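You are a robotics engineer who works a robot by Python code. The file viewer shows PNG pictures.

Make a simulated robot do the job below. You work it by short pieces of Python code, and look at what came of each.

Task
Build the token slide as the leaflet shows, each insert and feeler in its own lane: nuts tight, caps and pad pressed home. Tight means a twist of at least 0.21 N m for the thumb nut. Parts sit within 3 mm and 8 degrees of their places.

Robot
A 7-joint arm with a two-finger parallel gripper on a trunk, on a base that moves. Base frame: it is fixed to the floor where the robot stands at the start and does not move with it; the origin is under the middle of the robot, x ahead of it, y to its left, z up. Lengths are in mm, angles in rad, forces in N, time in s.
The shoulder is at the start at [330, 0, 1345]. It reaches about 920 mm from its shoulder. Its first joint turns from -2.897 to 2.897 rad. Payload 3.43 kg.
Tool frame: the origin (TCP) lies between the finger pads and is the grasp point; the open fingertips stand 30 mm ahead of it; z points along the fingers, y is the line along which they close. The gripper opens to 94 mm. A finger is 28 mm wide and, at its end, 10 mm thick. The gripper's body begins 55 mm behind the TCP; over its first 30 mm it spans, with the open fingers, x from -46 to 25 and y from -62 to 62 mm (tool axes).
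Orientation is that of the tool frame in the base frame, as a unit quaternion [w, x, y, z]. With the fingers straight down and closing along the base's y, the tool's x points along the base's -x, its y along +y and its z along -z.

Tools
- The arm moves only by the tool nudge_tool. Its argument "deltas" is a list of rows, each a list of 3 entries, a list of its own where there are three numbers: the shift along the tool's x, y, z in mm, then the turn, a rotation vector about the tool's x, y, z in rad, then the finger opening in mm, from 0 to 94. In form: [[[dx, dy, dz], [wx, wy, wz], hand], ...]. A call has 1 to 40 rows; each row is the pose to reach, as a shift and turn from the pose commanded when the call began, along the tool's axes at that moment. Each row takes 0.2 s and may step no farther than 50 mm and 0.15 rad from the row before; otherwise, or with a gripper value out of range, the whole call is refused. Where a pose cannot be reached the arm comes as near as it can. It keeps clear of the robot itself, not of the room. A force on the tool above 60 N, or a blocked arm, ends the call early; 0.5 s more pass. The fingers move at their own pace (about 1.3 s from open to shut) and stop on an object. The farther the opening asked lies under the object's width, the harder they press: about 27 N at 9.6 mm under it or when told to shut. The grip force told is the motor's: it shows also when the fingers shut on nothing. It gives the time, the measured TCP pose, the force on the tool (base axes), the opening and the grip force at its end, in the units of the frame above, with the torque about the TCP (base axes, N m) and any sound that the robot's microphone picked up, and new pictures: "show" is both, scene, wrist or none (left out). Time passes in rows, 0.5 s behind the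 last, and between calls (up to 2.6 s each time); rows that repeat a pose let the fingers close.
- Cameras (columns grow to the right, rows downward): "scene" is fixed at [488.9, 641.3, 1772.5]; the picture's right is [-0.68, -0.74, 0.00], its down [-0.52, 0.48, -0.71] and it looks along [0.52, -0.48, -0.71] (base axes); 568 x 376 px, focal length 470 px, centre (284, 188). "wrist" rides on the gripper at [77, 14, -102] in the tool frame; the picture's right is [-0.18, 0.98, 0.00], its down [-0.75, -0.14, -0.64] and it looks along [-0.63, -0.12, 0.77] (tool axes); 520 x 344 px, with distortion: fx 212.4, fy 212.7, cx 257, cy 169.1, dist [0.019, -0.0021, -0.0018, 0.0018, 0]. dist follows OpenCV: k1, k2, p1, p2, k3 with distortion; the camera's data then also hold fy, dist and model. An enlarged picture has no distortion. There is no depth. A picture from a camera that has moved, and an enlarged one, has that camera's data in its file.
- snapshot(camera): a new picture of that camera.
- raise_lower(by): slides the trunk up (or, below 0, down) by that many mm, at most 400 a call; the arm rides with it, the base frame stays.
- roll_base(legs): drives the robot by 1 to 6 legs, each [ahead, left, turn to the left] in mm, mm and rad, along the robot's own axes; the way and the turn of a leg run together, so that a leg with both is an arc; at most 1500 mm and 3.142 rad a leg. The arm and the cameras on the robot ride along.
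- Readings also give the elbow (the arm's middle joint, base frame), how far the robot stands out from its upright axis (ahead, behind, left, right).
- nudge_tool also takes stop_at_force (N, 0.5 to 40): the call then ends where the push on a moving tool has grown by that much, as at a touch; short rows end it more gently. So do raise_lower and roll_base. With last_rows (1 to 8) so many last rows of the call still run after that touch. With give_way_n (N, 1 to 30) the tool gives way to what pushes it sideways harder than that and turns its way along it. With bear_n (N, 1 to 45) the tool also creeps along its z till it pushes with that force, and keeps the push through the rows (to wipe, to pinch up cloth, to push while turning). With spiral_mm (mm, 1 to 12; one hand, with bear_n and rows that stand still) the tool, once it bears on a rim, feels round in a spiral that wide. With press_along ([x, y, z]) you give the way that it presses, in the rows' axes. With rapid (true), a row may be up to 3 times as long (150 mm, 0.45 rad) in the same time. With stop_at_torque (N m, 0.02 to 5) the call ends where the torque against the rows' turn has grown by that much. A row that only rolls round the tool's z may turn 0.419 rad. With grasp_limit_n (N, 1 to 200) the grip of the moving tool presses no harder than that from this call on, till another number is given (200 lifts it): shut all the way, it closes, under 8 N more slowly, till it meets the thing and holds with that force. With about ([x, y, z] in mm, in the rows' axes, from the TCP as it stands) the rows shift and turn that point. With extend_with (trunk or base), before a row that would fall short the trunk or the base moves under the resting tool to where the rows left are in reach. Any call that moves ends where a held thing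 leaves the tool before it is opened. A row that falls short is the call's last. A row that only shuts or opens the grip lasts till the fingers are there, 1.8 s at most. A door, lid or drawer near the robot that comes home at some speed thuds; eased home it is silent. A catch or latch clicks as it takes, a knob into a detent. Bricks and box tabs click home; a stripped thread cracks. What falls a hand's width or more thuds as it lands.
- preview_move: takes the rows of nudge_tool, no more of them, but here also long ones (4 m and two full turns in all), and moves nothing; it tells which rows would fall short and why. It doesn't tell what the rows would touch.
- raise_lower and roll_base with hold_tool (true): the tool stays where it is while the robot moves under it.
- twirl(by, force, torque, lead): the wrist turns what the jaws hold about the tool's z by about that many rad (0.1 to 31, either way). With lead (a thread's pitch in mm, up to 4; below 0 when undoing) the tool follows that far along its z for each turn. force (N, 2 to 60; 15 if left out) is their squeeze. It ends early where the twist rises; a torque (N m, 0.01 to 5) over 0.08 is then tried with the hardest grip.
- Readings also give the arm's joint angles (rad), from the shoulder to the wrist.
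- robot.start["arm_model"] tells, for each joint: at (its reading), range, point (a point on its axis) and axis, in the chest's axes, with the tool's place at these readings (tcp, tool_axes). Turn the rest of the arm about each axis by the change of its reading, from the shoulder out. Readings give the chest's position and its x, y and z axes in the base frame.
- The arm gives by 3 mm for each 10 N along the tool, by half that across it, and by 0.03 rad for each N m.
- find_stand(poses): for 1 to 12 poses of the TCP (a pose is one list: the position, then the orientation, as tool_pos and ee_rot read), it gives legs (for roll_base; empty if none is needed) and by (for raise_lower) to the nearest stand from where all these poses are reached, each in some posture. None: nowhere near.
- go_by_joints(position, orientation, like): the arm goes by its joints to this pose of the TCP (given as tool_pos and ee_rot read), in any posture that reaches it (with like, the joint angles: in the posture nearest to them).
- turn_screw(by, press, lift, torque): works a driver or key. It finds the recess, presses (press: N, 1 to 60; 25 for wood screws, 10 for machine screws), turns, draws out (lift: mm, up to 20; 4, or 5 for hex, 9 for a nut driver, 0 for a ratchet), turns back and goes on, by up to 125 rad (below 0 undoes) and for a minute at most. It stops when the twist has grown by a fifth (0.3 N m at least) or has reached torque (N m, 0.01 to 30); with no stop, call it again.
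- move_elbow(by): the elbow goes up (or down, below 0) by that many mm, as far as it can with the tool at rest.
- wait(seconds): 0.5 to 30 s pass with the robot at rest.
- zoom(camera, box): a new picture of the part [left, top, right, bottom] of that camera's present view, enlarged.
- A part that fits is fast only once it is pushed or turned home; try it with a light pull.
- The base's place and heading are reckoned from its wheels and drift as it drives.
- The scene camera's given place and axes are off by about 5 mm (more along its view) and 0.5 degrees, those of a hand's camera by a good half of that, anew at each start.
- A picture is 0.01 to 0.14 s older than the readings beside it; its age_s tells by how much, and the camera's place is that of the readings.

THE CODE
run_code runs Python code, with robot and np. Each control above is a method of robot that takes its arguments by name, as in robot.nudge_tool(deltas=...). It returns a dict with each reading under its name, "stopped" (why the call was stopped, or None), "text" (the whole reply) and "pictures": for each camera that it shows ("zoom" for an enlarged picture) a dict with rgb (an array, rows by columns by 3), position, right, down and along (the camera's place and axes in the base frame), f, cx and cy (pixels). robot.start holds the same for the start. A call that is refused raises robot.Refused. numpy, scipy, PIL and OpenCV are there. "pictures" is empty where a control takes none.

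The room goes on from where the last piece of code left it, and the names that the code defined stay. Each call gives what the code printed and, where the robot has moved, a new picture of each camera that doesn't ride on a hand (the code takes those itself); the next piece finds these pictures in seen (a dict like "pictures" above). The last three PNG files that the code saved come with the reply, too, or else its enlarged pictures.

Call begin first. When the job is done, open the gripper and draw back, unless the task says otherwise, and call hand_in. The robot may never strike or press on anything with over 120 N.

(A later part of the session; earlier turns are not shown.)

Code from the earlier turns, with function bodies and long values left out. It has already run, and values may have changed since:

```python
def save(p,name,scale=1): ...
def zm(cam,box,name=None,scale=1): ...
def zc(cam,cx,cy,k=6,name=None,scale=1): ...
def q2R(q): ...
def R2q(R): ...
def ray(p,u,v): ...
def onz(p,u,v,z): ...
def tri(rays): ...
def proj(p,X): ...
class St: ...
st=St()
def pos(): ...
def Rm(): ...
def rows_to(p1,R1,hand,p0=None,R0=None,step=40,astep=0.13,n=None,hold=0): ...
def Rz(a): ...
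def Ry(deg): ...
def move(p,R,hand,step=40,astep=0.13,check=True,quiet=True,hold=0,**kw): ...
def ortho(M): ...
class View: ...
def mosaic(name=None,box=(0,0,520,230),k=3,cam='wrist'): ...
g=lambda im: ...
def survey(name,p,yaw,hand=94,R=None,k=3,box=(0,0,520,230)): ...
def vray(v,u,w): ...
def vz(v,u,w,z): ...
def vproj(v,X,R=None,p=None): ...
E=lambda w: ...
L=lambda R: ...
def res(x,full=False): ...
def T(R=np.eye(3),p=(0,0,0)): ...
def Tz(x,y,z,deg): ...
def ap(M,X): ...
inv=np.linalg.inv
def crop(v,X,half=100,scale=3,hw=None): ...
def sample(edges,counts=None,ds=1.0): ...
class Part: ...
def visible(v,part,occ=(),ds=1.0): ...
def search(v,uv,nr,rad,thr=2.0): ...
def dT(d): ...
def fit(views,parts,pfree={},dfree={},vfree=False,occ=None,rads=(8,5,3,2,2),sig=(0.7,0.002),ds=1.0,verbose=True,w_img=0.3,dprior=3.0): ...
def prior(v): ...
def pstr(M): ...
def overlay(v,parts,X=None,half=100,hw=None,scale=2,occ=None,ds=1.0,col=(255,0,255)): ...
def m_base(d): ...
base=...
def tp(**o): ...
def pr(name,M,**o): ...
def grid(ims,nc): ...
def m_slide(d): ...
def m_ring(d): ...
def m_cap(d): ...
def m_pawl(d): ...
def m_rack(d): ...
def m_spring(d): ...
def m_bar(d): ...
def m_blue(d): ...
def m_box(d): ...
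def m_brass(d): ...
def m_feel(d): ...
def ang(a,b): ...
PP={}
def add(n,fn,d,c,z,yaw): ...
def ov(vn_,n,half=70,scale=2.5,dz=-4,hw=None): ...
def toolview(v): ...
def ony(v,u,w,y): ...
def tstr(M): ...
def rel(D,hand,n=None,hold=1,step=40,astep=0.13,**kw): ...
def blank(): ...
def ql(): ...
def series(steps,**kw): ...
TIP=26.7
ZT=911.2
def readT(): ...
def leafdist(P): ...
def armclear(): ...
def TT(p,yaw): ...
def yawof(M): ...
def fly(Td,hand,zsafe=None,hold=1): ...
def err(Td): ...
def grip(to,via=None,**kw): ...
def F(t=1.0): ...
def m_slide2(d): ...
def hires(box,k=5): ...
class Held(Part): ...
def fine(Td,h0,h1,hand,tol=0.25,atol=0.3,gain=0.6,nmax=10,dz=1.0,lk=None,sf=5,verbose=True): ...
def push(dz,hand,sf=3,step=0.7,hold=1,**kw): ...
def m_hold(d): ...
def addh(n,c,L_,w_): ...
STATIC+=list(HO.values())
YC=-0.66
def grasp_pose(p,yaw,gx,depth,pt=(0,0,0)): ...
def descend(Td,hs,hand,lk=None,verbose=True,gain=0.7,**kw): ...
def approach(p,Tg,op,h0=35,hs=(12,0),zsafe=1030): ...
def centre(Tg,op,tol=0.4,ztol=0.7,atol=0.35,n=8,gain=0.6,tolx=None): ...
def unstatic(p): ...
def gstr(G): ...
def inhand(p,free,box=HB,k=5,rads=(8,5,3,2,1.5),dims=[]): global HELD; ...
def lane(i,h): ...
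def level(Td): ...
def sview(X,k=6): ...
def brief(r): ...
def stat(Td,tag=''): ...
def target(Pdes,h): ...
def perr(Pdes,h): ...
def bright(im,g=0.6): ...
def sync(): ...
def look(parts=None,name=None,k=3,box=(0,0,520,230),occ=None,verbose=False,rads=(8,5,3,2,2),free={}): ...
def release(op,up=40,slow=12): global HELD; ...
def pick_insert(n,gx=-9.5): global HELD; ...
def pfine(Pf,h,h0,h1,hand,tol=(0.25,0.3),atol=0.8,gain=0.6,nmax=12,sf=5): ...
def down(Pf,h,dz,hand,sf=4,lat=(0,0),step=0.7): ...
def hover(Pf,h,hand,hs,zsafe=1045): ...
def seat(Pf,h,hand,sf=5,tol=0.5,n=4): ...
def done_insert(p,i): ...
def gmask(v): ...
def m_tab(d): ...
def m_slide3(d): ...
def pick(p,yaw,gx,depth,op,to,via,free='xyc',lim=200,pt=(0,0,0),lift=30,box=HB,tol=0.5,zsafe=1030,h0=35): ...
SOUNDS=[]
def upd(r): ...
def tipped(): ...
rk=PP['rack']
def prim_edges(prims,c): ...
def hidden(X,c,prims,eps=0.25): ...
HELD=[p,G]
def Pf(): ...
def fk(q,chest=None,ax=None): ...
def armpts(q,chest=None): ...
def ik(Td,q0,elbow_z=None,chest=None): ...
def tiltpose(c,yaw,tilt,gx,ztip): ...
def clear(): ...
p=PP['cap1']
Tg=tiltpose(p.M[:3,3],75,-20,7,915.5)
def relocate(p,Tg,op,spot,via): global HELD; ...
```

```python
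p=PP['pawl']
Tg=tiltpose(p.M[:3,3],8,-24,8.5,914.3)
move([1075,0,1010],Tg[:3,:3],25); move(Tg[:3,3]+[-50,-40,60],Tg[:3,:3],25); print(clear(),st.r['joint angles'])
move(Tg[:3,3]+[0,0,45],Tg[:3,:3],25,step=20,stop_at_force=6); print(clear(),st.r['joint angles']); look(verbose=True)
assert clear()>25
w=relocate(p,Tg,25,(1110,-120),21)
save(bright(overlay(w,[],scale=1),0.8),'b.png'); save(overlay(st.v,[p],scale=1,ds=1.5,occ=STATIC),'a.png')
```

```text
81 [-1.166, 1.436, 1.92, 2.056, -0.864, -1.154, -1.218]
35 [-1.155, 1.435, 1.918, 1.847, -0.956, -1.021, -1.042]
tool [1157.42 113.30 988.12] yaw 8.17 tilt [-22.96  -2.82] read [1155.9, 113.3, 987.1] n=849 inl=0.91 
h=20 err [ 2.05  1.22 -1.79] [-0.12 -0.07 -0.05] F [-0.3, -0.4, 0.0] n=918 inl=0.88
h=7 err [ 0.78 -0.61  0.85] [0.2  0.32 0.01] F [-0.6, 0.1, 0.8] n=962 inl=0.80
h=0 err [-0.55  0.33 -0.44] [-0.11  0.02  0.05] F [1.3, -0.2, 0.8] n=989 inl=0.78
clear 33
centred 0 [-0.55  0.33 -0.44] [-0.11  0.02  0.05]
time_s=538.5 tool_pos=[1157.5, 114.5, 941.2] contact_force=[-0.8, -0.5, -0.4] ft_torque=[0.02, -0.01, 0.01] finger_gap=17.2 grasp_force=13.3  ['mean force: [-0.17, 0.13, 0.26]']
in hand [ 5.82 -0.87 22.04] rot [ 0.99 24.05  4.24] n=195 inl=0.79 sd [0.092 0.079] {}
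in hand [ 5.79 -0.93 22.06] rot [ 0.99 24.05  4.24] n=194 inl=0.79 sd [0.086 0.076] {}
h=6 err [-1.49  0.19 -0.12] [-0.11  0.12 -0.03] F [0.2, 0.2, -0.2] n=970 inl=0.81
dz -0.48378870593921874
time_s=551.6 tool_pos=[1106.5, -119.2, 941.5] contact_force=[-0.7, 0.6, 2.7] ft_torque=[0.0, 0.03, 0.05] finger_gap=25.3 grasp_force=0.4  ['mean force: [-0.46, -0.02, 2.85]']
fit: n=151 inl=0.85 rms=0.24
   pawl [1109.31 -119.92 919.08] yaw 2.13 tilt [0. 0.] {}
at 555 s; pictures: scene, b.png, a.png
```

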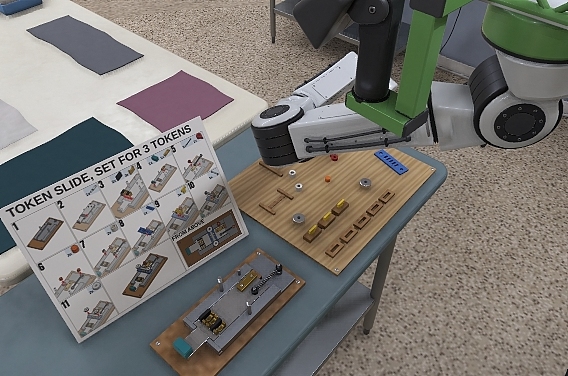

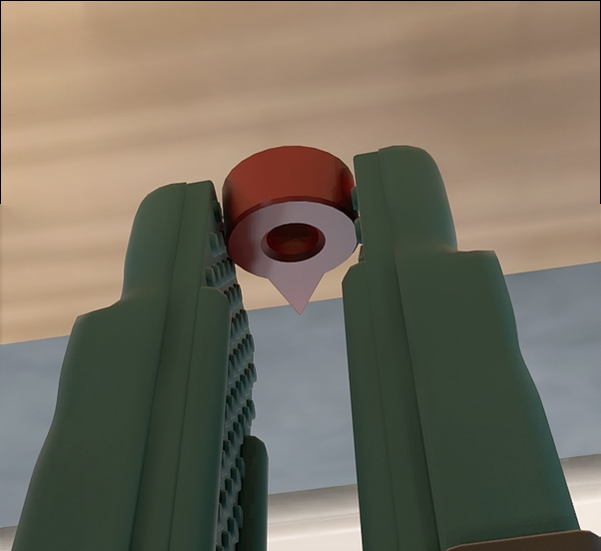

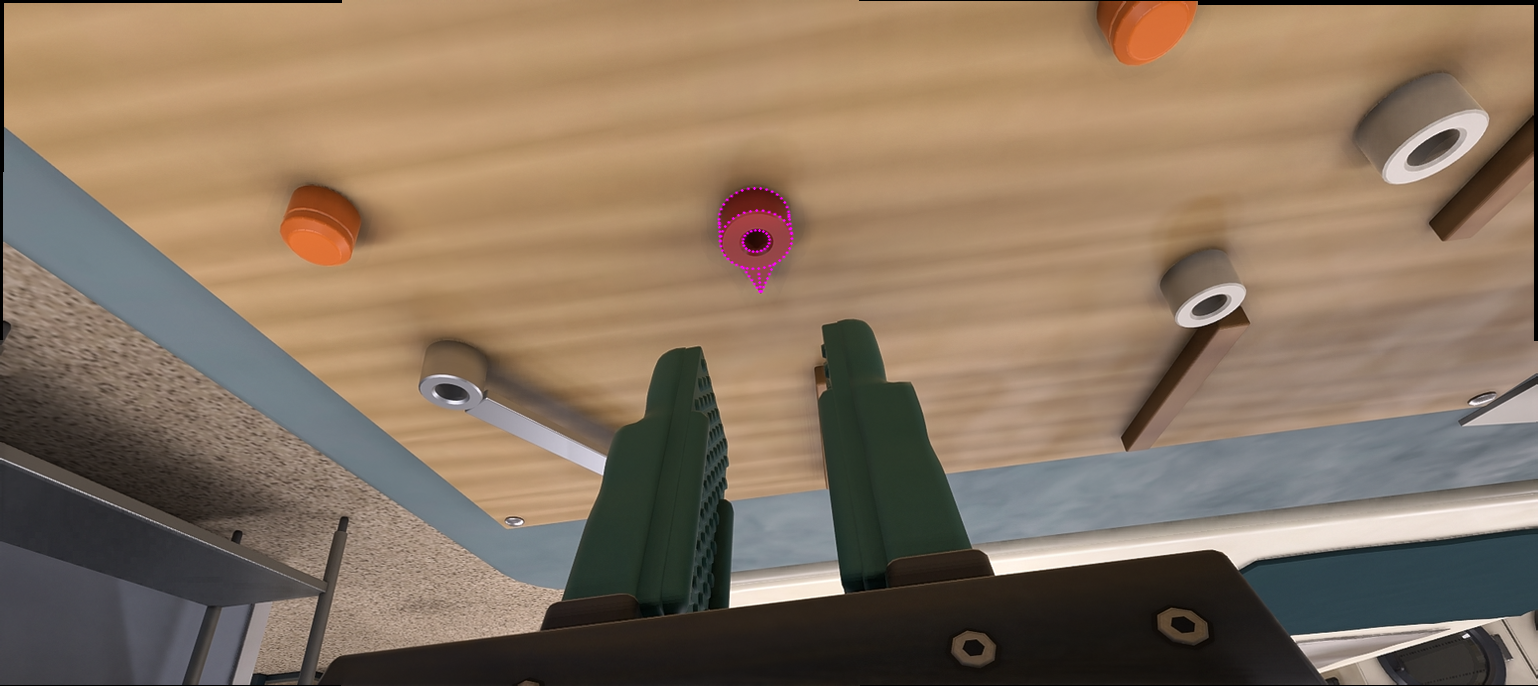

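```python
p.fn=lambda d:[('tube',0,0,d.r,d.ri,-d.h,0,d.c)]+[('line',(d.b+0.5,s*(d.bw-0.2),z),(d.tip,0,z)) for s in(1,-1) for z in(0,-d.h)]+[('line',(d.tip,0,0),(d.tip,0,-d.h)),('obox',4.5,d.b+3,-3,3,-d.h,0)]
p.d.update(c=0.3,ri=3.6,h=7.9); p.M[2,3]=919.2
move([1105,-120,1010],Ry(-60),26)
w=pick(p,yawof(p.M)-180,4,6.5,26,0,21,lim=18,zsafe=1000); w=inhand(p,'xyc',box=(215,90,302,147),k=6,rads=(4,3,2,1.5))
save(bright(overlay(w,[p],scale=1.6,ds=0.7),0.8),'a.png')
hp=7.9; Pf=lambda: base.M@T(Rz(-np.pi/2),[base.d['px'],base.d['py'],hp])
move([1080,-60,1045],Ry(-178),0); move([1000,80,1045],Ry(-85),0)
hover(Pf,hp,0,[50,28]); ok=pfine(Pf,hp,20,18.2,0,tol=(0.45,0.45),nmax=12,gain=0.5,atol=0.8); print(clear())
w=hires((190,60,330,170),k=5); save(bright(overlay(w,[p,base,rk],scale=1.3,occ=STATIC+[p]),0.8),'b.png')
```

```text
{'forearm': 265, 'hand': 338} [-0.538, 1.473, 1.984, 1.689, -1.393, -1.176, 1.904]
tool [1104.04 -123.25 975.74] yaw -178.11 tilt [-0.11 -0.57] read [1104.1, -121.1, 975.2] n=1557 inl=0.87 
h=12 err [-0.98  0.36  0.84] [0.11 0.08 0.07] F [-0.4, -0.6, 0.3] n=1172 inl=0.85
h=0 err [0.54 0.4  1.1 ] [0.08 0.05 0.09] F [0.5, -0.3, 0.5] n=967 inl=0.84
centred 2 [0.27 0.2  0.45] [-0.28 -0.31  0.12]
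time_s=568.5 tool_pos=[1104.9, -118.4, 940.1] contact_force=[-0.3, -0.8, -0.3] ft_torque=[0.01, 0.02, -0.01] finger_gap=17.1 grasp_force=15.3  ['mean force: [0.17, -0.11, 0.2]']
in hand [ 3.52 -0.78 20.24] rot [   0.4     0.03 -179.93] n=260 inl=0.87 sd [0.068 0.092 0.007] {}
time_s=570.4 tool_pos=[1106.4, -118.3, 968.4] contact_force=[-0.2, -0.5, 0.1] ft_torque=[0.03, 0.04, 0.01] finger_gap=17.1 grasp_force=15.8  
in hand [ 3.45 -0.79 20.24] rot [ -0.4   -0.03 179.98] n=260 inl=0.87 sd [0.063 0.076 0.006] {}
in hand [ 3.45 -0.78 20.24] rot [ -0.4   -0.03 179.94] n=261 inl=0.86 sd [0.063 0.075 0.006] {}
tool [983.54 320.12 1010.43] yaw 6.13 tilt [-0.09  0.1 ] read [982.4, 320.5, 1010.2] n=2658 inl=0.88 slide [-87.05 -0.01 -0.67] yaw 0.18 ti
h=28 err [ 0.81 -0.45  0.03] [-0.08 -0.13  0.01] F [0.3, -1.1, -0.2] n=2230 inl=0.87
 fine ok 4 [ 0.32  0.42 19.78] 0.02
92
at 583 s; pictures: scene, a.png, b.png
```

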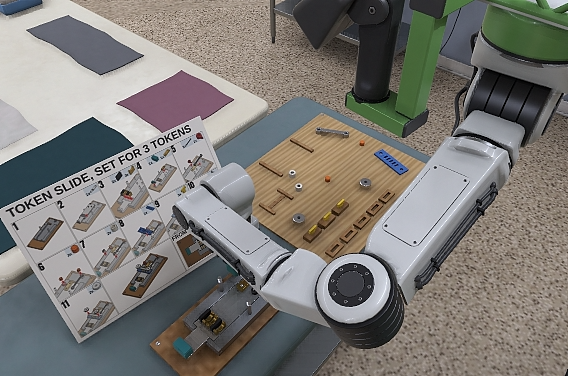

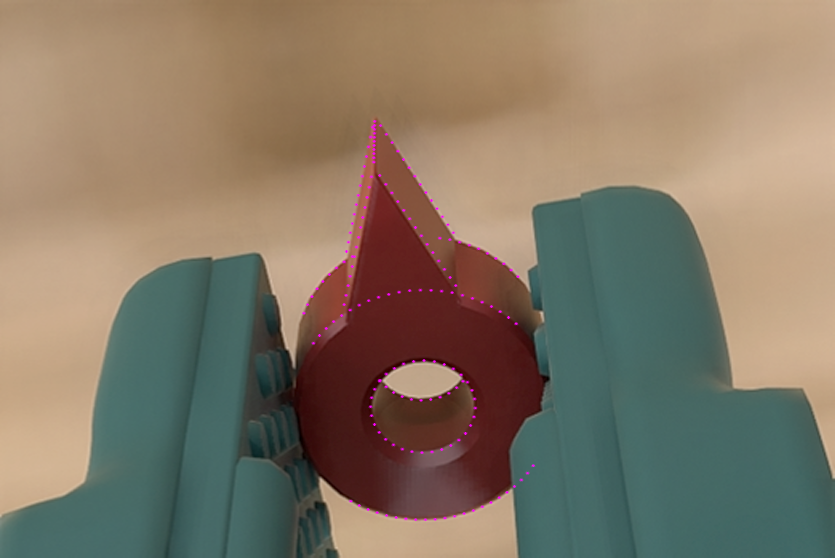

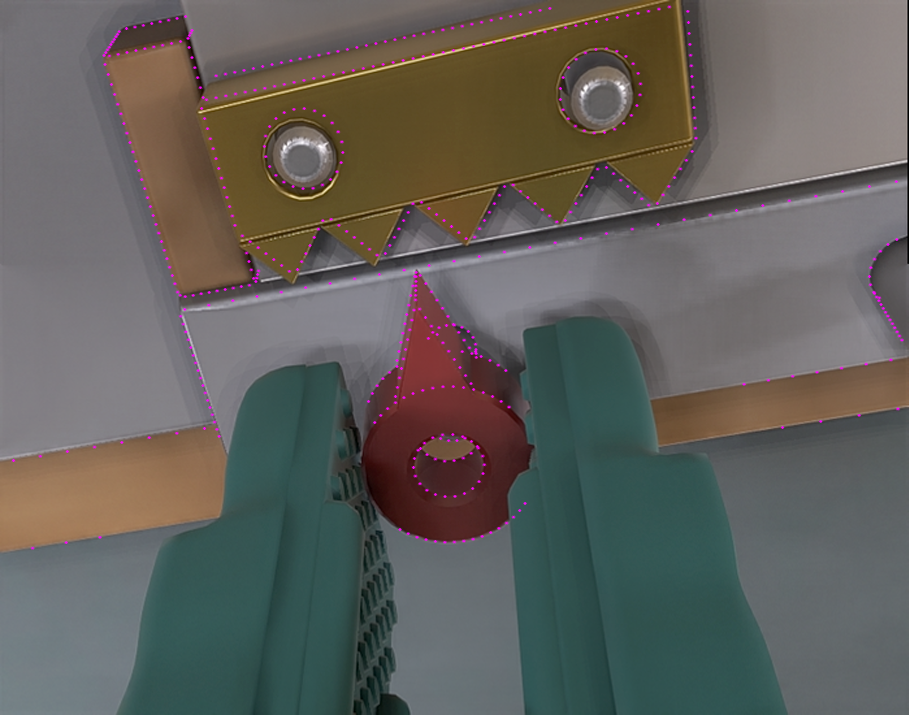

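```python
e=perr(Pf(),hp); e,r=down(Pf,hp,e[2]-13,0,sf=3,lat=-0.5*e[:2])
if not r['stopped']: e,r=down(Pf,hp,e[2]-4,0,sf=3,lat=-0.4*e[:2])
if not r['stopped'] and seat(Pf,hp,0,sf=4,tol=0.6,n=2):
    release(24,up=50,slow=14); p.M=Pf(); look(occ=STATIC+[p],verbose=True)
    w=hires((190,30,330,150),k=5); fit([w],[p],{'pawl':'xyc'},occ=STATIC+[p],rads=(6,4,2),ds=0.5); print(pstr(inv(base.M)@p.M)); STATIC.append(p)
else: w=hires((190,60,330,170),k=5)
save(bright(overlay(w,[p],scale=1.3,occ=STATIC+[p]),0.8),'a.png')
```

```text
down 6.8 -> [ 0.1  -0.05 12.24] F [0.29, 0.23, 0.29] M [0.0, -0.01, 0.0] gap 17.1  
 down 8.2 -> [-0.33  0.1   4.16] F [0.35, 0.12, -0.22] M [-0.04, -0.03, -0.01] gap 17.1  
time_s=591.3 tool_pos=[982.5, 321.2, 963.6] contact_force=[0.5, -0.1, 0.4] ft_torque=[0.02, -0.01, -0.01] finger_gap=17.1 grasp_force=16.3 | STOP stopped in row 9: the force on the tool changed by as much a 
 down 5.4 -> [0.31 0.23 0.48] F [0.5, -0.1, 0.4] M [0.02, -0.01, -0.01] gap 17.1 STOP 
time_s=592.2 tool_pos=[982.4, 321.1, 963.7] contact_force=[-0.3, -0.1, 0.1] ft_torque=[0.0, -0.01, -0.01] finger_gap=24.2 grasp_force=0.1  ['mean force: [0.42, 0.29, 0.14]']
tool [983.43 321.17 1012.08] yaw 6.12 tilt [-0.07  0.01] read [983.4, 322.1, 1011.9] n=2693 inl=0.89 slide [-87.04 -0.00 -0.67] yaw 0.18 ti
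fit: n=264 inl=0.91 rms=0.35
   pawl [979.53 319.67 943.27] yaw -173.65 tilt [0. 0.] {}
[52.13 39.75 7.90] yaw -89.82 tilt [0. 0.]
at 595 s; pictures: scene, a.png
```

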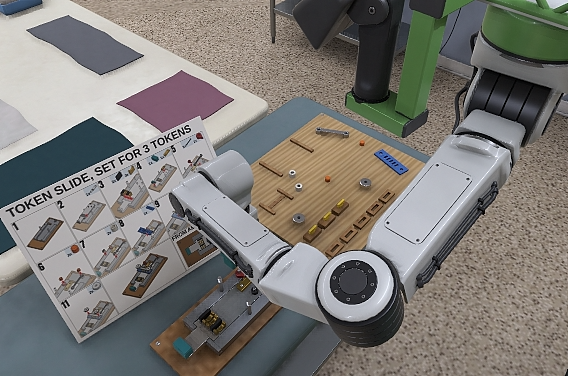

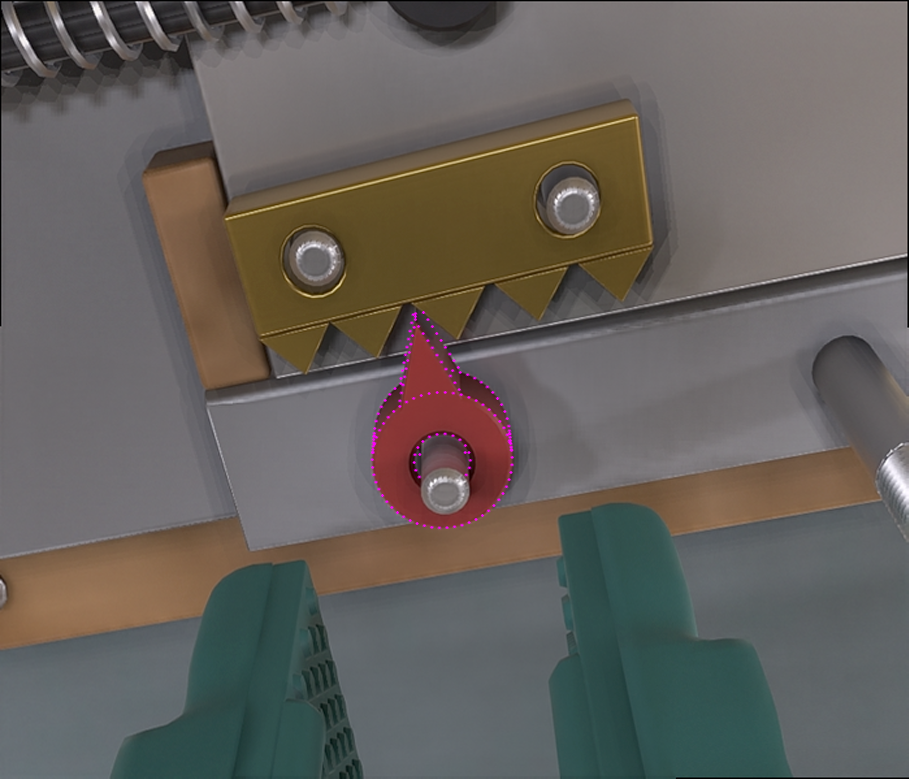

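```python
def pick_cap(n):
    p=PP[n]; p.M[2,3]=923.8; p.d.update(h=12.6,c=1.7,r=6.9,ri=4.85); p.M[:3,:3]=Rz(np.radians(6.2))
    w=pick(p,6.2,2,9,24,0,17,lim=200,free='xy',zsafe=1030); w=inhand(p,'xy',box=(215,90,302,147),k=6,rads=(4,3,2,1.5)); return p,w
p,w=pick_cap('cap1'); save(bright(overlay(w,[p],scale=1.4,ds=0.7),0.8),'a.png')
hp=12.6; Pf=lambda: base.M@T(Rz(np.pi/2),[base.d['px'],base.d['py'],8.5+hp])
hover(Pf,hp,0,[45,20]); ok=pfine(Pf,hp,11.5,9.8,0,tol=(0.35,0.35),nmax=14,gain=0.5,atol=5); print(clear())
w=hires((215,80,302,150),k=5); save(bright(overlay(w,[p,base,PP['pawl']],scale=1.5,occ=STATIC+[p]),0.8),'b.png')
```

```text
{'forearm': 254, 'hand': 266} [-0.944, 1.075, 1.705, 1.904, -1.047, -1.604, -1.08]
tool [1064.48 -43.30 976.24] yaw 6.12 tilt [-0.05  0.04] read [1063.5, -41.7, 975.5] n=1228 inl=0.82 
h=12 err [-0.85 -0.11 -1.46] [-0.03 -0.01 -0.1 ] F [0.3, 0.4, -0.2] n=891 inl=0.83
h=0 err [ 0.49 -0.24  0.35] [-0.05 -0.   -0.07] F [0.2, -0.2, 1.0] n=745 inl=0.81
centred 0 [ 0.49 -0.24  0.35] [-0.05 -0.   -0.07]
time_s=603.0 tool_pos=[1067.9, -42.5, 942.7] contact_force=[-0.6, 0.1, 0.4] ft_torque=[-0.01, 0.0, 0.01] finger_gap=13.1 grasp_force=27.2  ['mean force: [-0.01, -0.08, 0.11]']
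in hand [ 2.67 -0.81 18.06] rot [-0.07 -0.12 -0.08] n=126 inl=0.87 sd [0.065 0.107] {}
time_s=605.5 tool_pos=[1068.2, -43.6, 973.3] contact_force=[0.6, -1.1, 0.4] ft_torque=[-0.01, -0.03, -0.01] finger_gap=13.1 grasp_force=27.0  
in hand [ 2.61 -0.77 18.06] rot [-0.07 -0.12 -0.08] n=126 inl=0.80 sd [0.076 0.111] {}
in hand [ 2.7  -0.78 18.06] rot [-0.07 -0.12 -0.08] n=131 inl=0.79 sd [0.072 0.103] {}
tool [982.32 319.59 1021.71] yaw 6.10 tilt [ 0.43 -0.15] read [982.2, 319.9, 1021.1] n=3015 inl=0.90 slide [-87.02 -0.01 -0.67] yaw 0.18 ti
h=20 err [-0.68 -0.69  0.62] [ 0.11 -0.17  0.02] F [-0.3, 0.1, 0.4] n=2469 inl=0.87
 fine ok 10 [0.03 0.33 9.82] 0.01
93
at 619 s; pictures: scene, a.png, b.png
```

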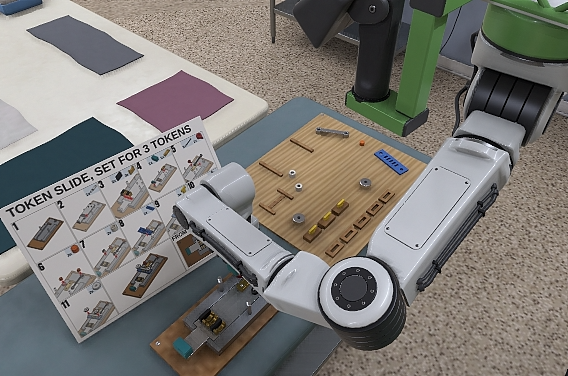

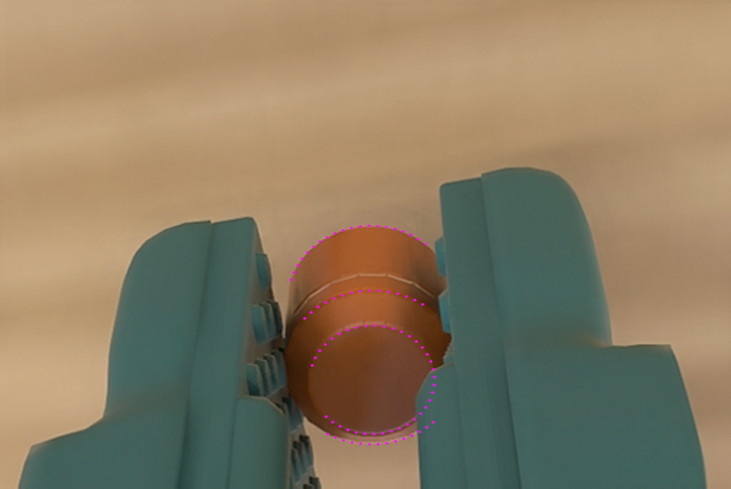

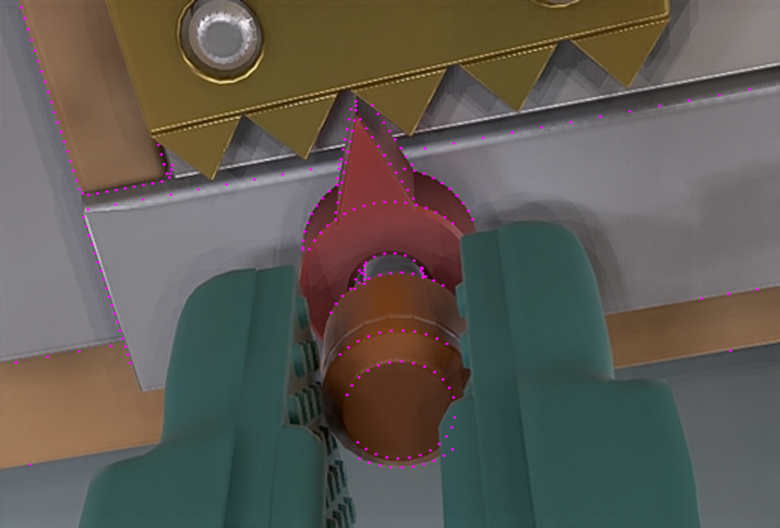

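```python
n0=len(SOUNDS)
e=perr(Pf(),hp); e,r=down(Pf,hp,e[2]-5.5,0,sf=4,lat=-0.5*e[:2])
if e[2]<7.3:
    e,r=down(Pf,hp,e[2]+1.5,0,sf=5,lat=-0.5*e[:2]); print(F())
print(SOUNDS[n0:])
w=inhand(p,'xy',box=(215,90,302,147),k=6,rads=(4,3,2,1.5)); save(bright(overlay(w,[p],scale=1.4,occ=STATIC+[p]),0.8),'a.png')
```

```text
down 4.3 -> [-0.16 -0.02  5.06] F [-0.12, -0.25, -0.14] M [0.0, 0.05, -0.01] gap 13.1  
time_s=623.7 tool_pos=[983.1, 321.7, 974.8] contact_force=[1.1, 1.0, 0.1] ft_torque=[-0.04, 0.0, -0.04] finger_gap=13.1 grasp_force=27.3 | STOP stopped in row 10: the force on the tool changed by as much  
 down 6.6 -> [-0.16 -0.04  0.78] F [1.1, 1.0, 0.1] M [-0.04, 0.0, -0.04] gap 13.1 STOP 
(array([0.03, 0.05, 0.39]), array([ 0.02, -0.01, -0.02]))
[]
in hand [ 2.63 -0.99 18.06] rot [-0.07 -0.12 -0.08] n=130 inl=0.81 sd [0.08  0.123] {}
at 625 s; pictures: scene, a.png
```

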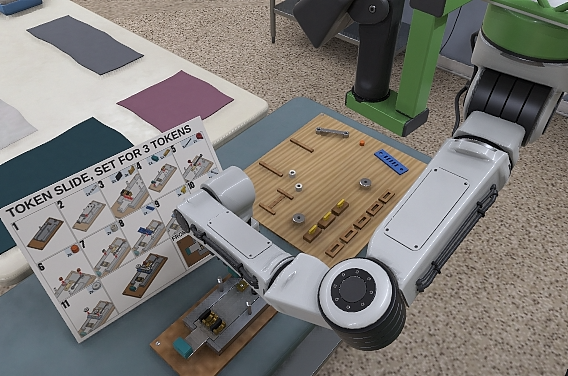

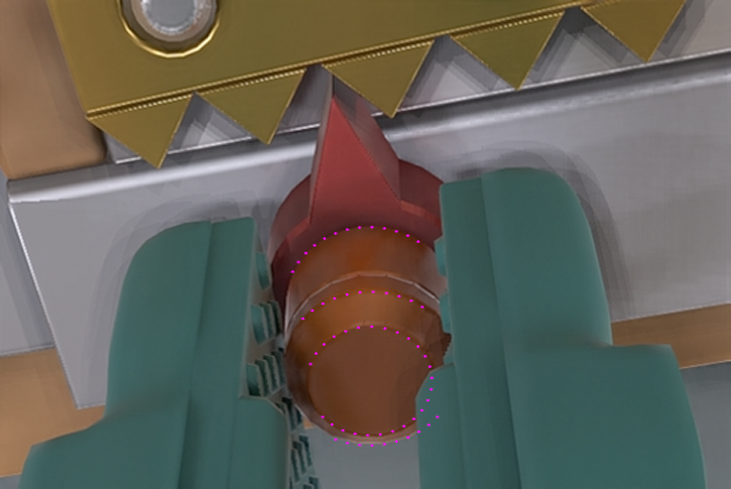

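```python
for i in range(5):
    r=push(1.5,0,sf=12,step=0.3,hold=2); look(); f,m=F(0.6); print(perr(Pf(),hp).round(2),f,m,r['stopped'] is not None)
    if len(SOUNDS)>n0 or f[2]>22: break
w=inhand(p,'xy',box=(215,90,302,147),k=6,rads=(4,3,2,1.5)); save(bright(overlay(w,[p],scale=1.2,occ=STATIC+[p]),0.8),'a.png')
```

```text
[-0.04 -0.28  0.71] [ 0.34 -0.08  2.51] [0.   0.03 0.  ] False
[-0.09 -0.31  0.68] [-0.13  0.43  5.49] [ 0.03  0.01 -0.01] False
   << 630.6 heard: snap >>
[-0.07 -0.31  0.67] [-0.19 -0.25 10.51] [-0.02  0.06 -0.05] False
in hand [ 2.61 -1.   18.06] rot [-0.07 -0.12 -0.08] n=129 inl=0.78 sd [0.081 0.123] {}
at 631 s; pictures: scene, a.png
```

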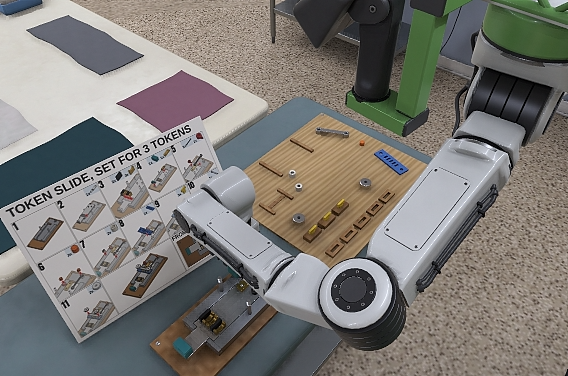

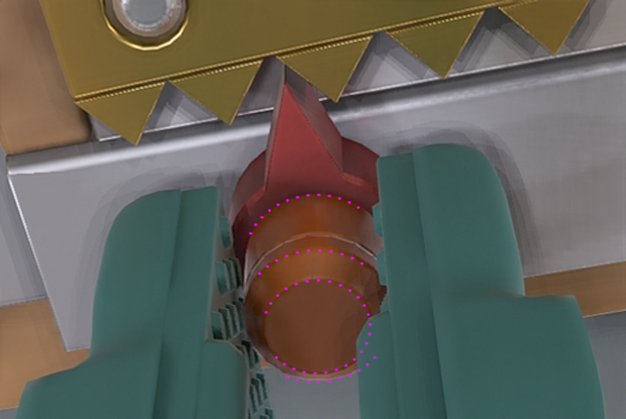

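```python
def unload(hand,to=3.5):
    f,m=F(0.5)
    for i in range(5):
        if f[2]<to: break
        r=push(-min((f[2]-1.5)*0.25,2.0),hand,sf=30,step=0.4,hold=2); f,m=F(0.5); print(' unload',f)
unload(0); n0=len(SOUNDS); M=Pf()@T(p=[0,0,0.7]); release(21,up=45,slow=14); p.M=M; STATIC.append(p); look(verbose=True)
w=hires((190,30,330,150),k=5); save(bright(overlay(w,[p,PP['pawl']],scale=1,occ=STATIC),0.8),'a.png')
p,w=pick_cap('cap2')
Pf=lambda: base.M@T(Rz(np.pi/2),[base.d['qx'],base.d['qy'],8.5+hp])
move([1000,50,1045],Ry(6.2),0)
hover(Pf,hp,0,[45,20]); ok=pfine(Pf,hp,11.5,9.5,0,tol=(0.35,0.35),nmax=14,gain=0.5,atol=5)
w=hires((215,80,302,150),k=5); save(bright(overlay(w,[p,base,PP['spring']],scale=1.5,occ=STATIC+[p]),0.8),'b.png'); print(SOUNDS[n0:])
```

```text
unload [-0.11 -0.1   4.85]
 unload [-1.29 -1.54  3.78]
 unload [-1.38 -1.58  3.94]
 unload [-1.92 -1.62  2.95]
time_s=640.1 tool_pos=[983.0, 320.4, 976.2] contact_force=[-0.1, 0.9, -0.2] ft_torque=[0.01, -0.02, 0.02] finger_gap=21.1 grasp_force=0.2  ['mean force: [0.53, 0.28, -0.12]']
tool [983.49 320.68 1020.36] yaw 6.15 tilt [ 0.05 -0.07] read [983.5, 321.4, 1018.9] n=3004 inl=0.88 slide [-87.01 -0.03 -0.67] yaw 0.18 ti
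{'forearm': 255, 'hand': 437} [-0.389, 1.042, 1.51, 1.593, -1.025, -1.625, -1.271]
tool [1099.36 -221.14 978.28] yaw 6.15 tilt [-0.11  0.1 ] read [1100.2, -220.4, 977.8] n=626 inl=0.74 
h=12 err [-0.81  0.19 -1.04] [-0.06 -0.13 -0.09] F [0.0, 0.6, -0.2] n=426 inl=0.78
h=0 err [-0.72  0.12  0.81] [-0.15 -0.14 -0.05] F [-0.1, -0.8, 0.2] n=315 inl=0.84
centred 3 [0.26 0.3  0.51] [0.12 0.26 0.19]
time_s=653.3 tool_pos=[1101.6, -220.6, 940.6] contact_force=[-0.3, -1.2, 0.6] ft_torque=[0.0, 0.01, 0.01] finger_gap=13.0 grasp_force=26.6  ['mean force: [0.18, 0.03, 0.31]']
in hand [ 3.   -0.73 17.64] rot [-0.22 -0.17 -0.06] n=124 inl=0.87 sd [0.072 0.105] {}
time_s=655.4 tool_pos=[1101.9, -220.9, 972.8] contact_force=[-0.6, -0.8, -0.6] ft_torque=[0.0, -0.01, -0.01] finger_gap=13.0 grasp_force=27.3  
in hand [ 2.92 -0.74 17.64] rot [-0.22 -0.17 -0.06] n=122 inl=0.81 sd [0.075 0.114] {}
in hand [ 3.05 -0.74 17.64] rot [-0.22 -0.17 -0.06] n=124 inl=0.86 sd [0.072 0.106] {}
tool [936.02 248.45 1018.74] yaw 6.08 tilt [-0.03 -0.22] read [935.3, 246.9, 1018.2] n=3723 inl=0.88 slide [-86.96 0.18 -0.67] yaw 0.13 til
h=20 err [-0.49 -0.79 -0.05] [ 0.18  0.02 -0.02] F [0.0, 0.8, 0.8] n=3165 inl=0.87
 fine ok 6 [ 0.34 -0.15  9.31] -0.01
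[]
at 667 s; pictures: scene, a.png, b.png
```

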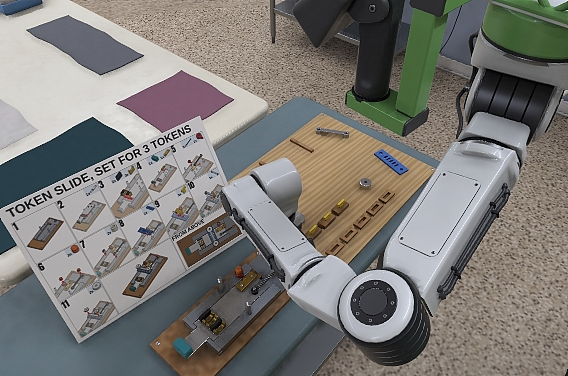

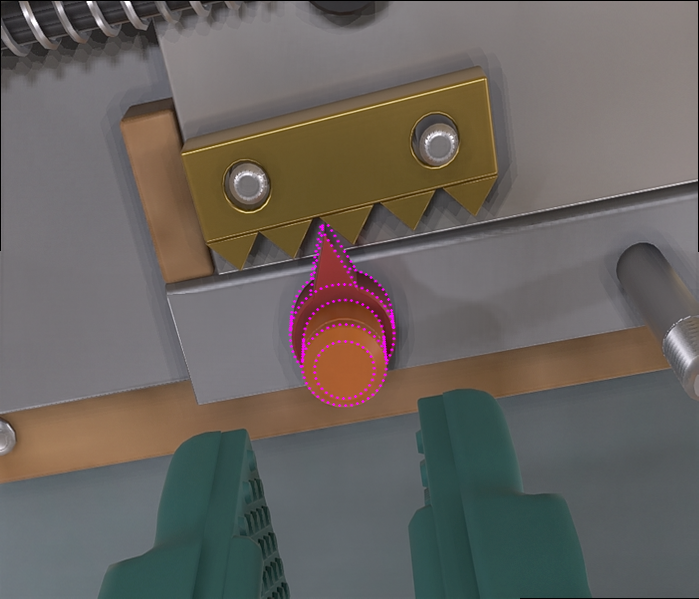

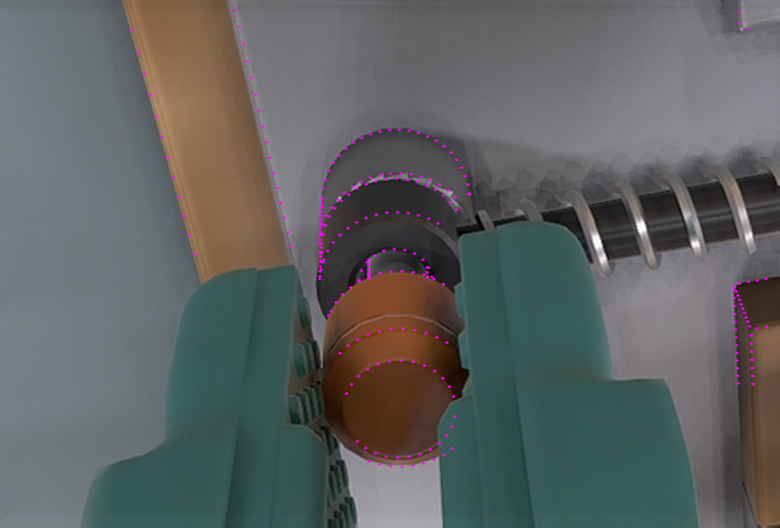

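```python
n0=len(SOUNDS)
e=perr(Pf(),hp); e,r=down(Pf,hp,e[2]-5.0,0,sf=4,lat=-0.5*e[:2])
if e[2]<6.8:
    e,r=down(Pf,hp,e[2]+1.5,0,sf=5,lat=-0.5*e[:2]); print(F())
    if e[2]<1.5:
        for i in range(6):
            if len(SOUNDS)>n0: break
            r=push(1.3,0,sf=12,step=0.3,hold=2); look(); f,m=F(0.6); print(perr(Pf(),hp).round(2),f,m,r['stopped'] is not None)
            if f[2]>22: break
print(SOUNDS[n0:])
w=inhand(p,'xy',box=(215,90,302,147),k=6,rads=(4,3,2,1.5)); save(bright(overlay(w,[p],scale=1.2,occ=STATIC+[p]),0.8),'a.png')
```

```text
down 4.3 -> [ 0.14 -0.24  3.4 ] F [-0.76, 0.24, 0.13] M [0.0, 0.03, 0.04] gap 13.0  
time_s=671.1 tool_pos=[934.9, 251.2, 973.7] contact_force=[0.8, 1.3, -0.4] ft_torque=[0.05, 0.01, 0.0] finger_gap=13.0 grasp_force=27.0 | STOP stopped in row 10: the force on the tool changed by as much  ['mean force: [-0.2, -0.36, 5.24]']
 down 4.9 -> [-0.52 -0.48  0.89] F [-0.2, -0.36, 5.24] M [0.05, 0.01, 0.0] gap 13.0 STOP 
(array([ 0.24,  1.31, -0.13]), array([ 0.04,  0.  , -0.02]))
[-0.41 -0.54  0.71] [0.16 1.43 5.23] [-0.03  0.01 -0.01] False
[-0.39 -0.54  0.69] [-0.07  1.25  7.86] [-0.02  0.    0.  ] False
   << 678.0 heard: snap >>
[-0.31 -0.45  0.68] [ 0.16  1.18 10.41] [0.07 0.02 0.  ] False
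[(678.0, 'heard: snap')]
in hand [ 3.08 -0.75 17.64] rot [-0.22 -0.17 -0.06] n=124 inl=0.85 sd [0.064 0.109] {}
at 679 s; pictures: scene, a.png
```

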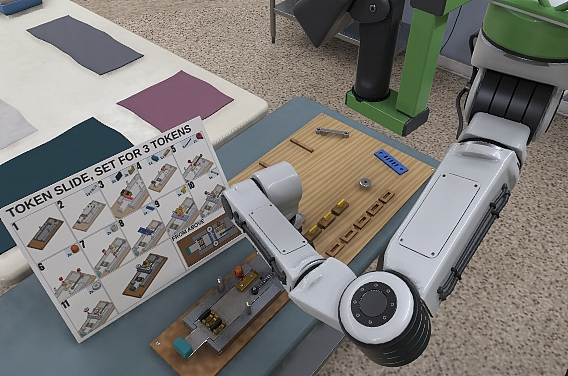

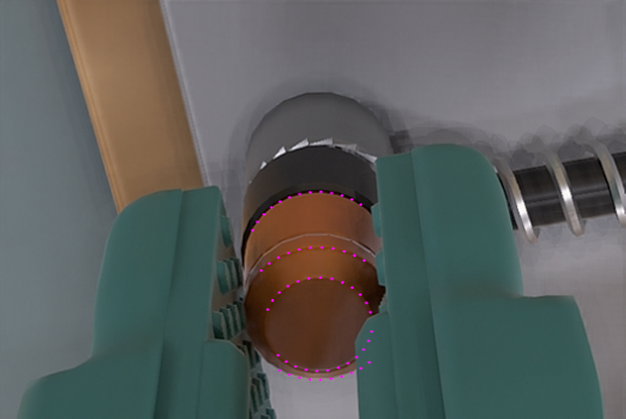

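```python
unload(0,to=5.5); n0=len(SOUNDS); M=Pf()@T(p=[0,0,0.7]); release(21,up=45,slow=14); p.M=M; STATIC.append(p); look(verbose=True)
w=hires((190,30,330,150),k=5); save(bright(overlay(w,[p],scale=1,occ=STATIC),0.8),'a.png')
def m_tube(d): return [('tube',0,0,d.r,d.ri,-d.h,0,d.c)]
def pick_sp(n):
    p=PP[n]; p.fn=m_tube; p.d.update(r=8.95,ri=4.5,h=13,c=0.4); p.M[2,3]=924.25; p.M[:3,:3]=Rz(np.radians(6.2))
    w=pick(p,6.2,-2,9,26,0,21,lim=18,free='xy',zsafe=1030); w=inhand(p,'xy',box=(215,90,302,155),k=6,rads=(4,3,2,1.5),dims=['ri']); return p,w
p,w=pick_sp('sp2'); hp=13.0
Pf=lambda: base.M@T(Rz(np.pi/2),[0,base.d['sy'],hp])
hover(Pf,hp,0,[75,58],zsafe=1050); ok=pfine(Pf,hp,51,49.3,0,tol=(0.4,0.4),nmax=14,gain=0.5,atol=5)
w=hires((215,70,302,160),k=5); save(bright(overlay(w,[p,base],scale=1.3,occ=STATIC+[p]),0.8),'b.png'); print(SOUNDS[n0:])
```

```text
unload [-1.66  2.61  4.85]
time_s=682.9 tool_pos=[935.0, 249.1, 974.3] contact_force=[0.1, 0.3, 0.9] ft_torque=[-0.01, -0.02, -0.03] finger_gap=20.8 grasp_force=0.0  ['mean force: [0.16, 1.36, 0.56]']
tool [936.71 249.78 1018.28] yaw 6.15 tilt [ 0.09 -0.28] read [937.3, 249.9, 1019.0] n=3690 inl=0.88 slide [-86.98 0.19 -0.67] yaw 0.10 til
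{'forearm': 214, 'hand': 186} [-1.093, 1.103, 1.688, 1.827, -1.079, -1.571, -0.859]
tool [1089.20 33.91 977.86] yaw 6.10 tilt [-0.14 -0.04] read [1089.3, 35.3, 977.6] n=1113 inl=0.84 
h=12 err [ 0.02  0.85 -0.5 ] [ 0.01  0.05 -0.08] F [-0.2, -0.4, -0.1] n=763 inl=0.83
h=0 err [0.01 0.03 1.17] [ 0.07 -0.16 -0.06] F [0.1, -0.5, 0.5] n=569 inl=0.80
centred 3 [-0.17  0.43 -0.47] [-0.02  0.08 -0.07]
time_s=696.0 tool_pos=[1090.8, 35.3, 942.5] contact_force=[-0.3, 0.8, -0.2] ft_torque=[-0.01, 0.0, -0.02] finger_gap=16.8 grasp_force=15.8  ['mean force: [0.04, 0.1, -0.05]']
in hand [-2.57 -0.89 17.59] rot [-0.08  0.3   0.42] n=150 inl=0.97 sd [0.06  0.076] {}
time_s=698.0 tool_pos=[1091.3, 34.9, 970.8] contact_force=[0.0, -0.6, -0.3] ft_torque=[-0.01, -0.02, -0.01] finger_gap=16.8 grasp_force=15.9  
in hand [-2.53 -0.84 17.59] rot [-0.08  0.3   0.42] n=150 inl=0.91 sd [0.068 0.084] {}
in hand [-2.54 -0.85 17.59] rot [-0.08  0.3   0.42] n=151 inl=0.91 sd [0.067 0.085 0.068] {'ri': np.float64(4.52)}
tool [972.17 370.80 1042.31] yaw 6.55 tilt [ 0.01 -0.01] read [972.6, 371.9, 1042.4] n=2926 inl=0.89 slide [-86.94 -0.00 -0.67] yaw 0.21 ti
h=58 err [-0.27 -1.95 -0.89] [ 0.05 -0.04 -0.06] F [-0.1, 0.3, -0.2] n=2629 inl=0.87
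 fine ok 2 [-0.14 -0.15 50.4 ] -0.04
[]
at 705 s; pictures: scene, a.png, b.png
```

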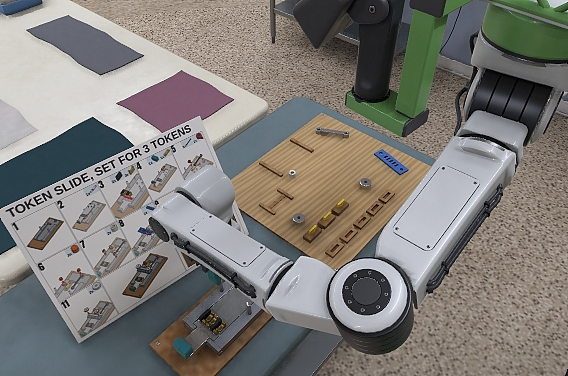

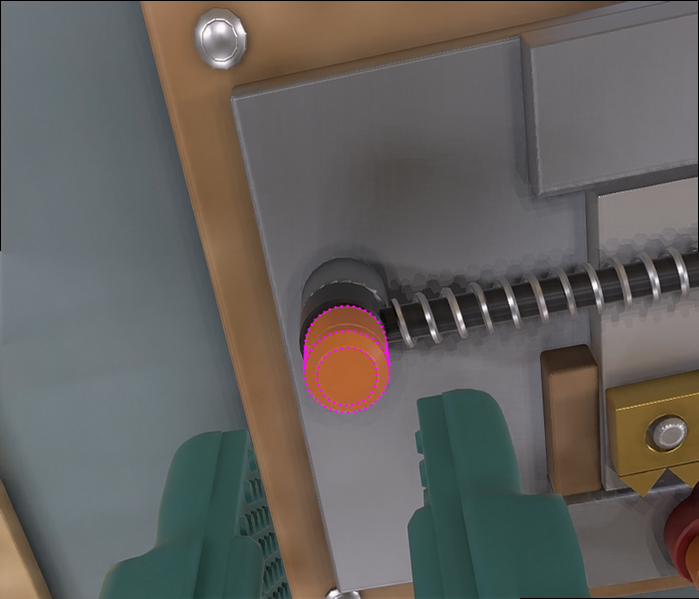

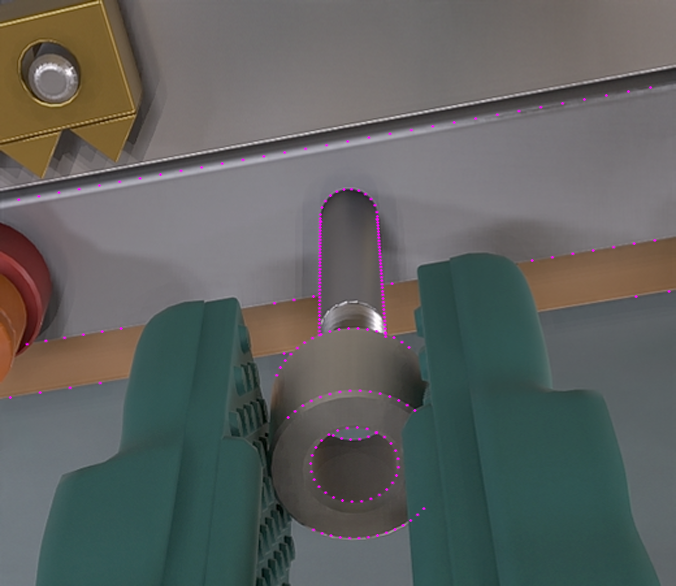

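```python
def slide_down(Pf,hp,hand,first,levels,sf=4):
    e=perr(Pf(),hp); e,r=down(Pf,hp,e[2]-first,hand,sf=sf,lat=-0.5*e[:2])
    if e[2]>first+2.0: return False
    for lv in levels:
        for j in range(3):
            e,r=down(Pf,hp,e[2]-lv,hand,sf=sf+1,lat=-0.5*e[:2],step=1.2)
            if e[2]<lv+2: break
        else: return False
    return seat(Pf,hp,hand,sf=sf+1,tol=0.7,n=3)
ok=slide_down(Pf,hp,0,43.5,[30,15,4]); print(ok)
if ok:
    M=Pf(); release(24,up=70,slow=55); p.M=M; STATIC.append(p); look(verbose=True)
w=hires((190,20,330,170),k=4); save(bright(overlay(w,[p],scale=1,occ=STATIC),0.8),'a.png')
```

```text
down 6.9 -> [ 0.05 -0.32 43.18] F [-0.26, 0.11, -0.13] M [0.0, -0.01, 0.01] gap 16.8  
 down 13.2 -> [ 0.5  -0.57 29.92] F [0.12, -0.15, 0.26] M [0.02, 0.02, -0.01] gap 16.8  
 down 14.9 -> [ 0.19  0.43 14.92] F [2.24, -1.52, 0.79] M [-0.01, -0.07, -0.03] gap 16.8  
 down 10.9 -> [-0.08  0.05  4.49] F [0.24, 0.1, 0.31] M [0.02, -0.03, 0.02] gap 16.8  
time_s=719.0 tool_pos=[971.4, 372.2, 965.2] contact_force=[0.7, 1.8, -1.2] ft_torque=[0.0, 0.01, 0.02] finger_gap=16.8 grasp_force=15.7 | STOP stopped in row 11: the force on the tool changed by as much  ['mean force: [-0.54, 0.2, 4.7]']
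 down 5.7 -> [ 0.1  -0.43 -0.17] F [-0.54, 0.2, 4.7] M [0.0, 0.01, 0.02] gap 16.8 STOP 
True
time_s=719.9 tool_pos=[971.8, 371.9, 965.3] contact_force=[0.0, 0.3, 0.3] ft_torque=[0.02, 0.0, 0.0] finger_gap=24.2 grasp_force=0.1  ['mean force: [-0.05, 0.11, -0.06]']
tool [971.61 372.63 1037.25] yaw 6.52 tilt [ 0.09 -0.08] read [972.6, 372.3, 1037.4] n=2925 inl=0.86 slide [-86.96 0.01 -0.67] yaw 0.22 til
at 726 s; pictures: scene, a.png
```

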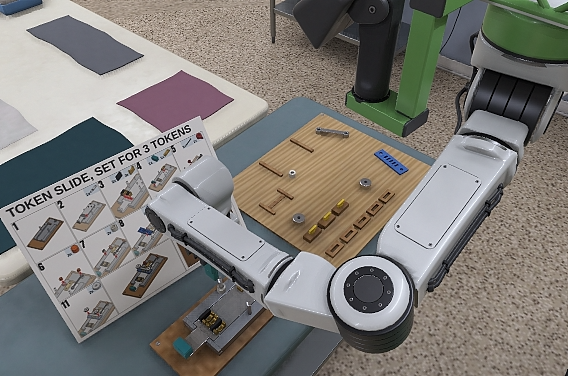

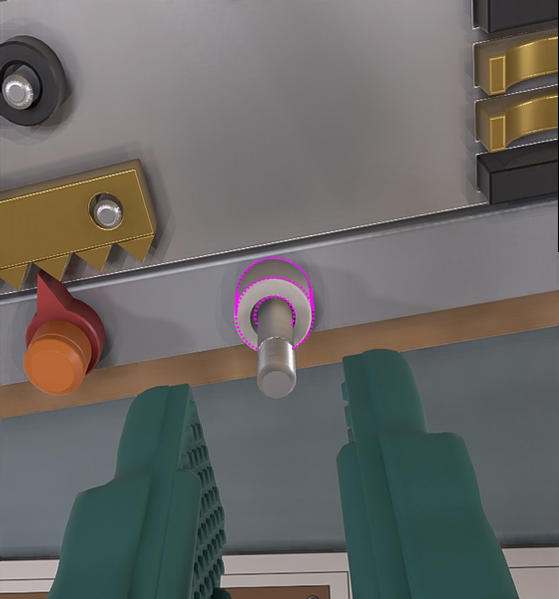

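```python
p,w=pick_sp('sp1'); hp=13.0
Pf=lambda: base.M@T(Rz(np.pi/2),[0,-base.d['sy'],hp])
move([1050,40,1050],Ry(6.2),0)
hover(Pf,hp,0,[75,58],zsafe=1050); ok=pfine(Pf,hp,51,49.3,0,tol=(0.4,0.4),nmax=14,gain=0.5,atol=5)
if ok: ok=slide_down(Pf,hp,0,43.5,[30,15,4]); print(ok)
if ok:
    M=Pf(); release(24,up=70,slow=55); p.M=M; STATIC.append(p); look(verbose=True)
w=hires((170,20,350,190),k=4); save(bright(overlay(w,[p],scale=1,occ=STATIC),0.8),'a.png')
```

```text
{'forearm': 203, 'hand': 204} [-0.942, 1.103, 1.607, 1.667, -1.093, -1.571, -0.831]
tool [1135.96 10.67 977.96] yaw 6.10 tilt [0.04 0.04] read [1135.9, 11.2, 978.1] n=1125 inl=0.88 
h=12 err [ 0.58 -0.2  -0.49] [-0.05  0.09  0.35] F [-0.4, 0.4, -0.1] n=952 inl=0.80
h=0 err [ 0.44 -0.46  0.59] [ 0.33 -0.13 -0.09] F [-0.2, -0.4, -0.1] n=861 inl=0.80
centred 2 [ 0.72 -0.36  0.23] [ 0.28 -0.   -0.09]
time_s=735.3 tool_pos=[1139.0, 13.1, 942.4] contact_force=[0.2, -0.2, 0.1] ft_torque=[-0.01, -0.03, -0.05] finger_gap=16.8 grasp_force=16.0  ['mean force: [-0.18, -0.17, 0.21]']
in hand [-1.19 -0.81 17.83] rot [ 0.03  0.09 -0.07] n=152 inl=0.96 sd [0.056 0.076] {}
time_s=737.5 tool_pos=[1139.3, 11.1, 972.6] contact_force=[-0.7, -0.8, -0.5] ft_torque=[0.02, 0.0, -0.02] finger_gap=16.8 grasp_force=16.1  
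in hand [-1.18 -0.77 17.83] rot [ 0.03  0.09 -0.07] n=152 inl=0.93 sd [0.06  0.087] {}
in hand [-1.19 -0.79 17.83] rot [ 0.03  0.09 -0.07] n=151 inl=0.94 sd [0.061 0.087 0.068] {'ri': np.float64(4.47)}
tool [893.66 363.58 1042.71] yaw 5.96 tilt [0.36 0.24] read [892.6, 364.5, 1042.0] n=3124 inl=0.88 slide [-86.95 0.13 -0.67] yaw 0.19 til
h=58 err [-1.65  1.2   0.73] [ 0.14  0.15 -0.12] F [1.1, 0.0, 0.1] n=2724 inl=0.85
 fine ok 3 [-0.16  0.29 50.53] -0.15
time_s=748.9 tool_pos=[894.7, 364.2, 1013.3] contact_force=[0.8, 0.2, 0.2] ft_torque=[-0.02, 0.02, -0.02] finger_gap=16.8 grasp_force=15.3 | STOP stopped in row 9: the force on the tool changed by as much a 
 down 7.0 -> [ 1.46  0.33 47.25] F [0.8, 0.2, 0.2] M [-0.02, 0.02, -0.02] gap 16.8 STOP 
False
at 749 s; pictures: scene, a.png
```

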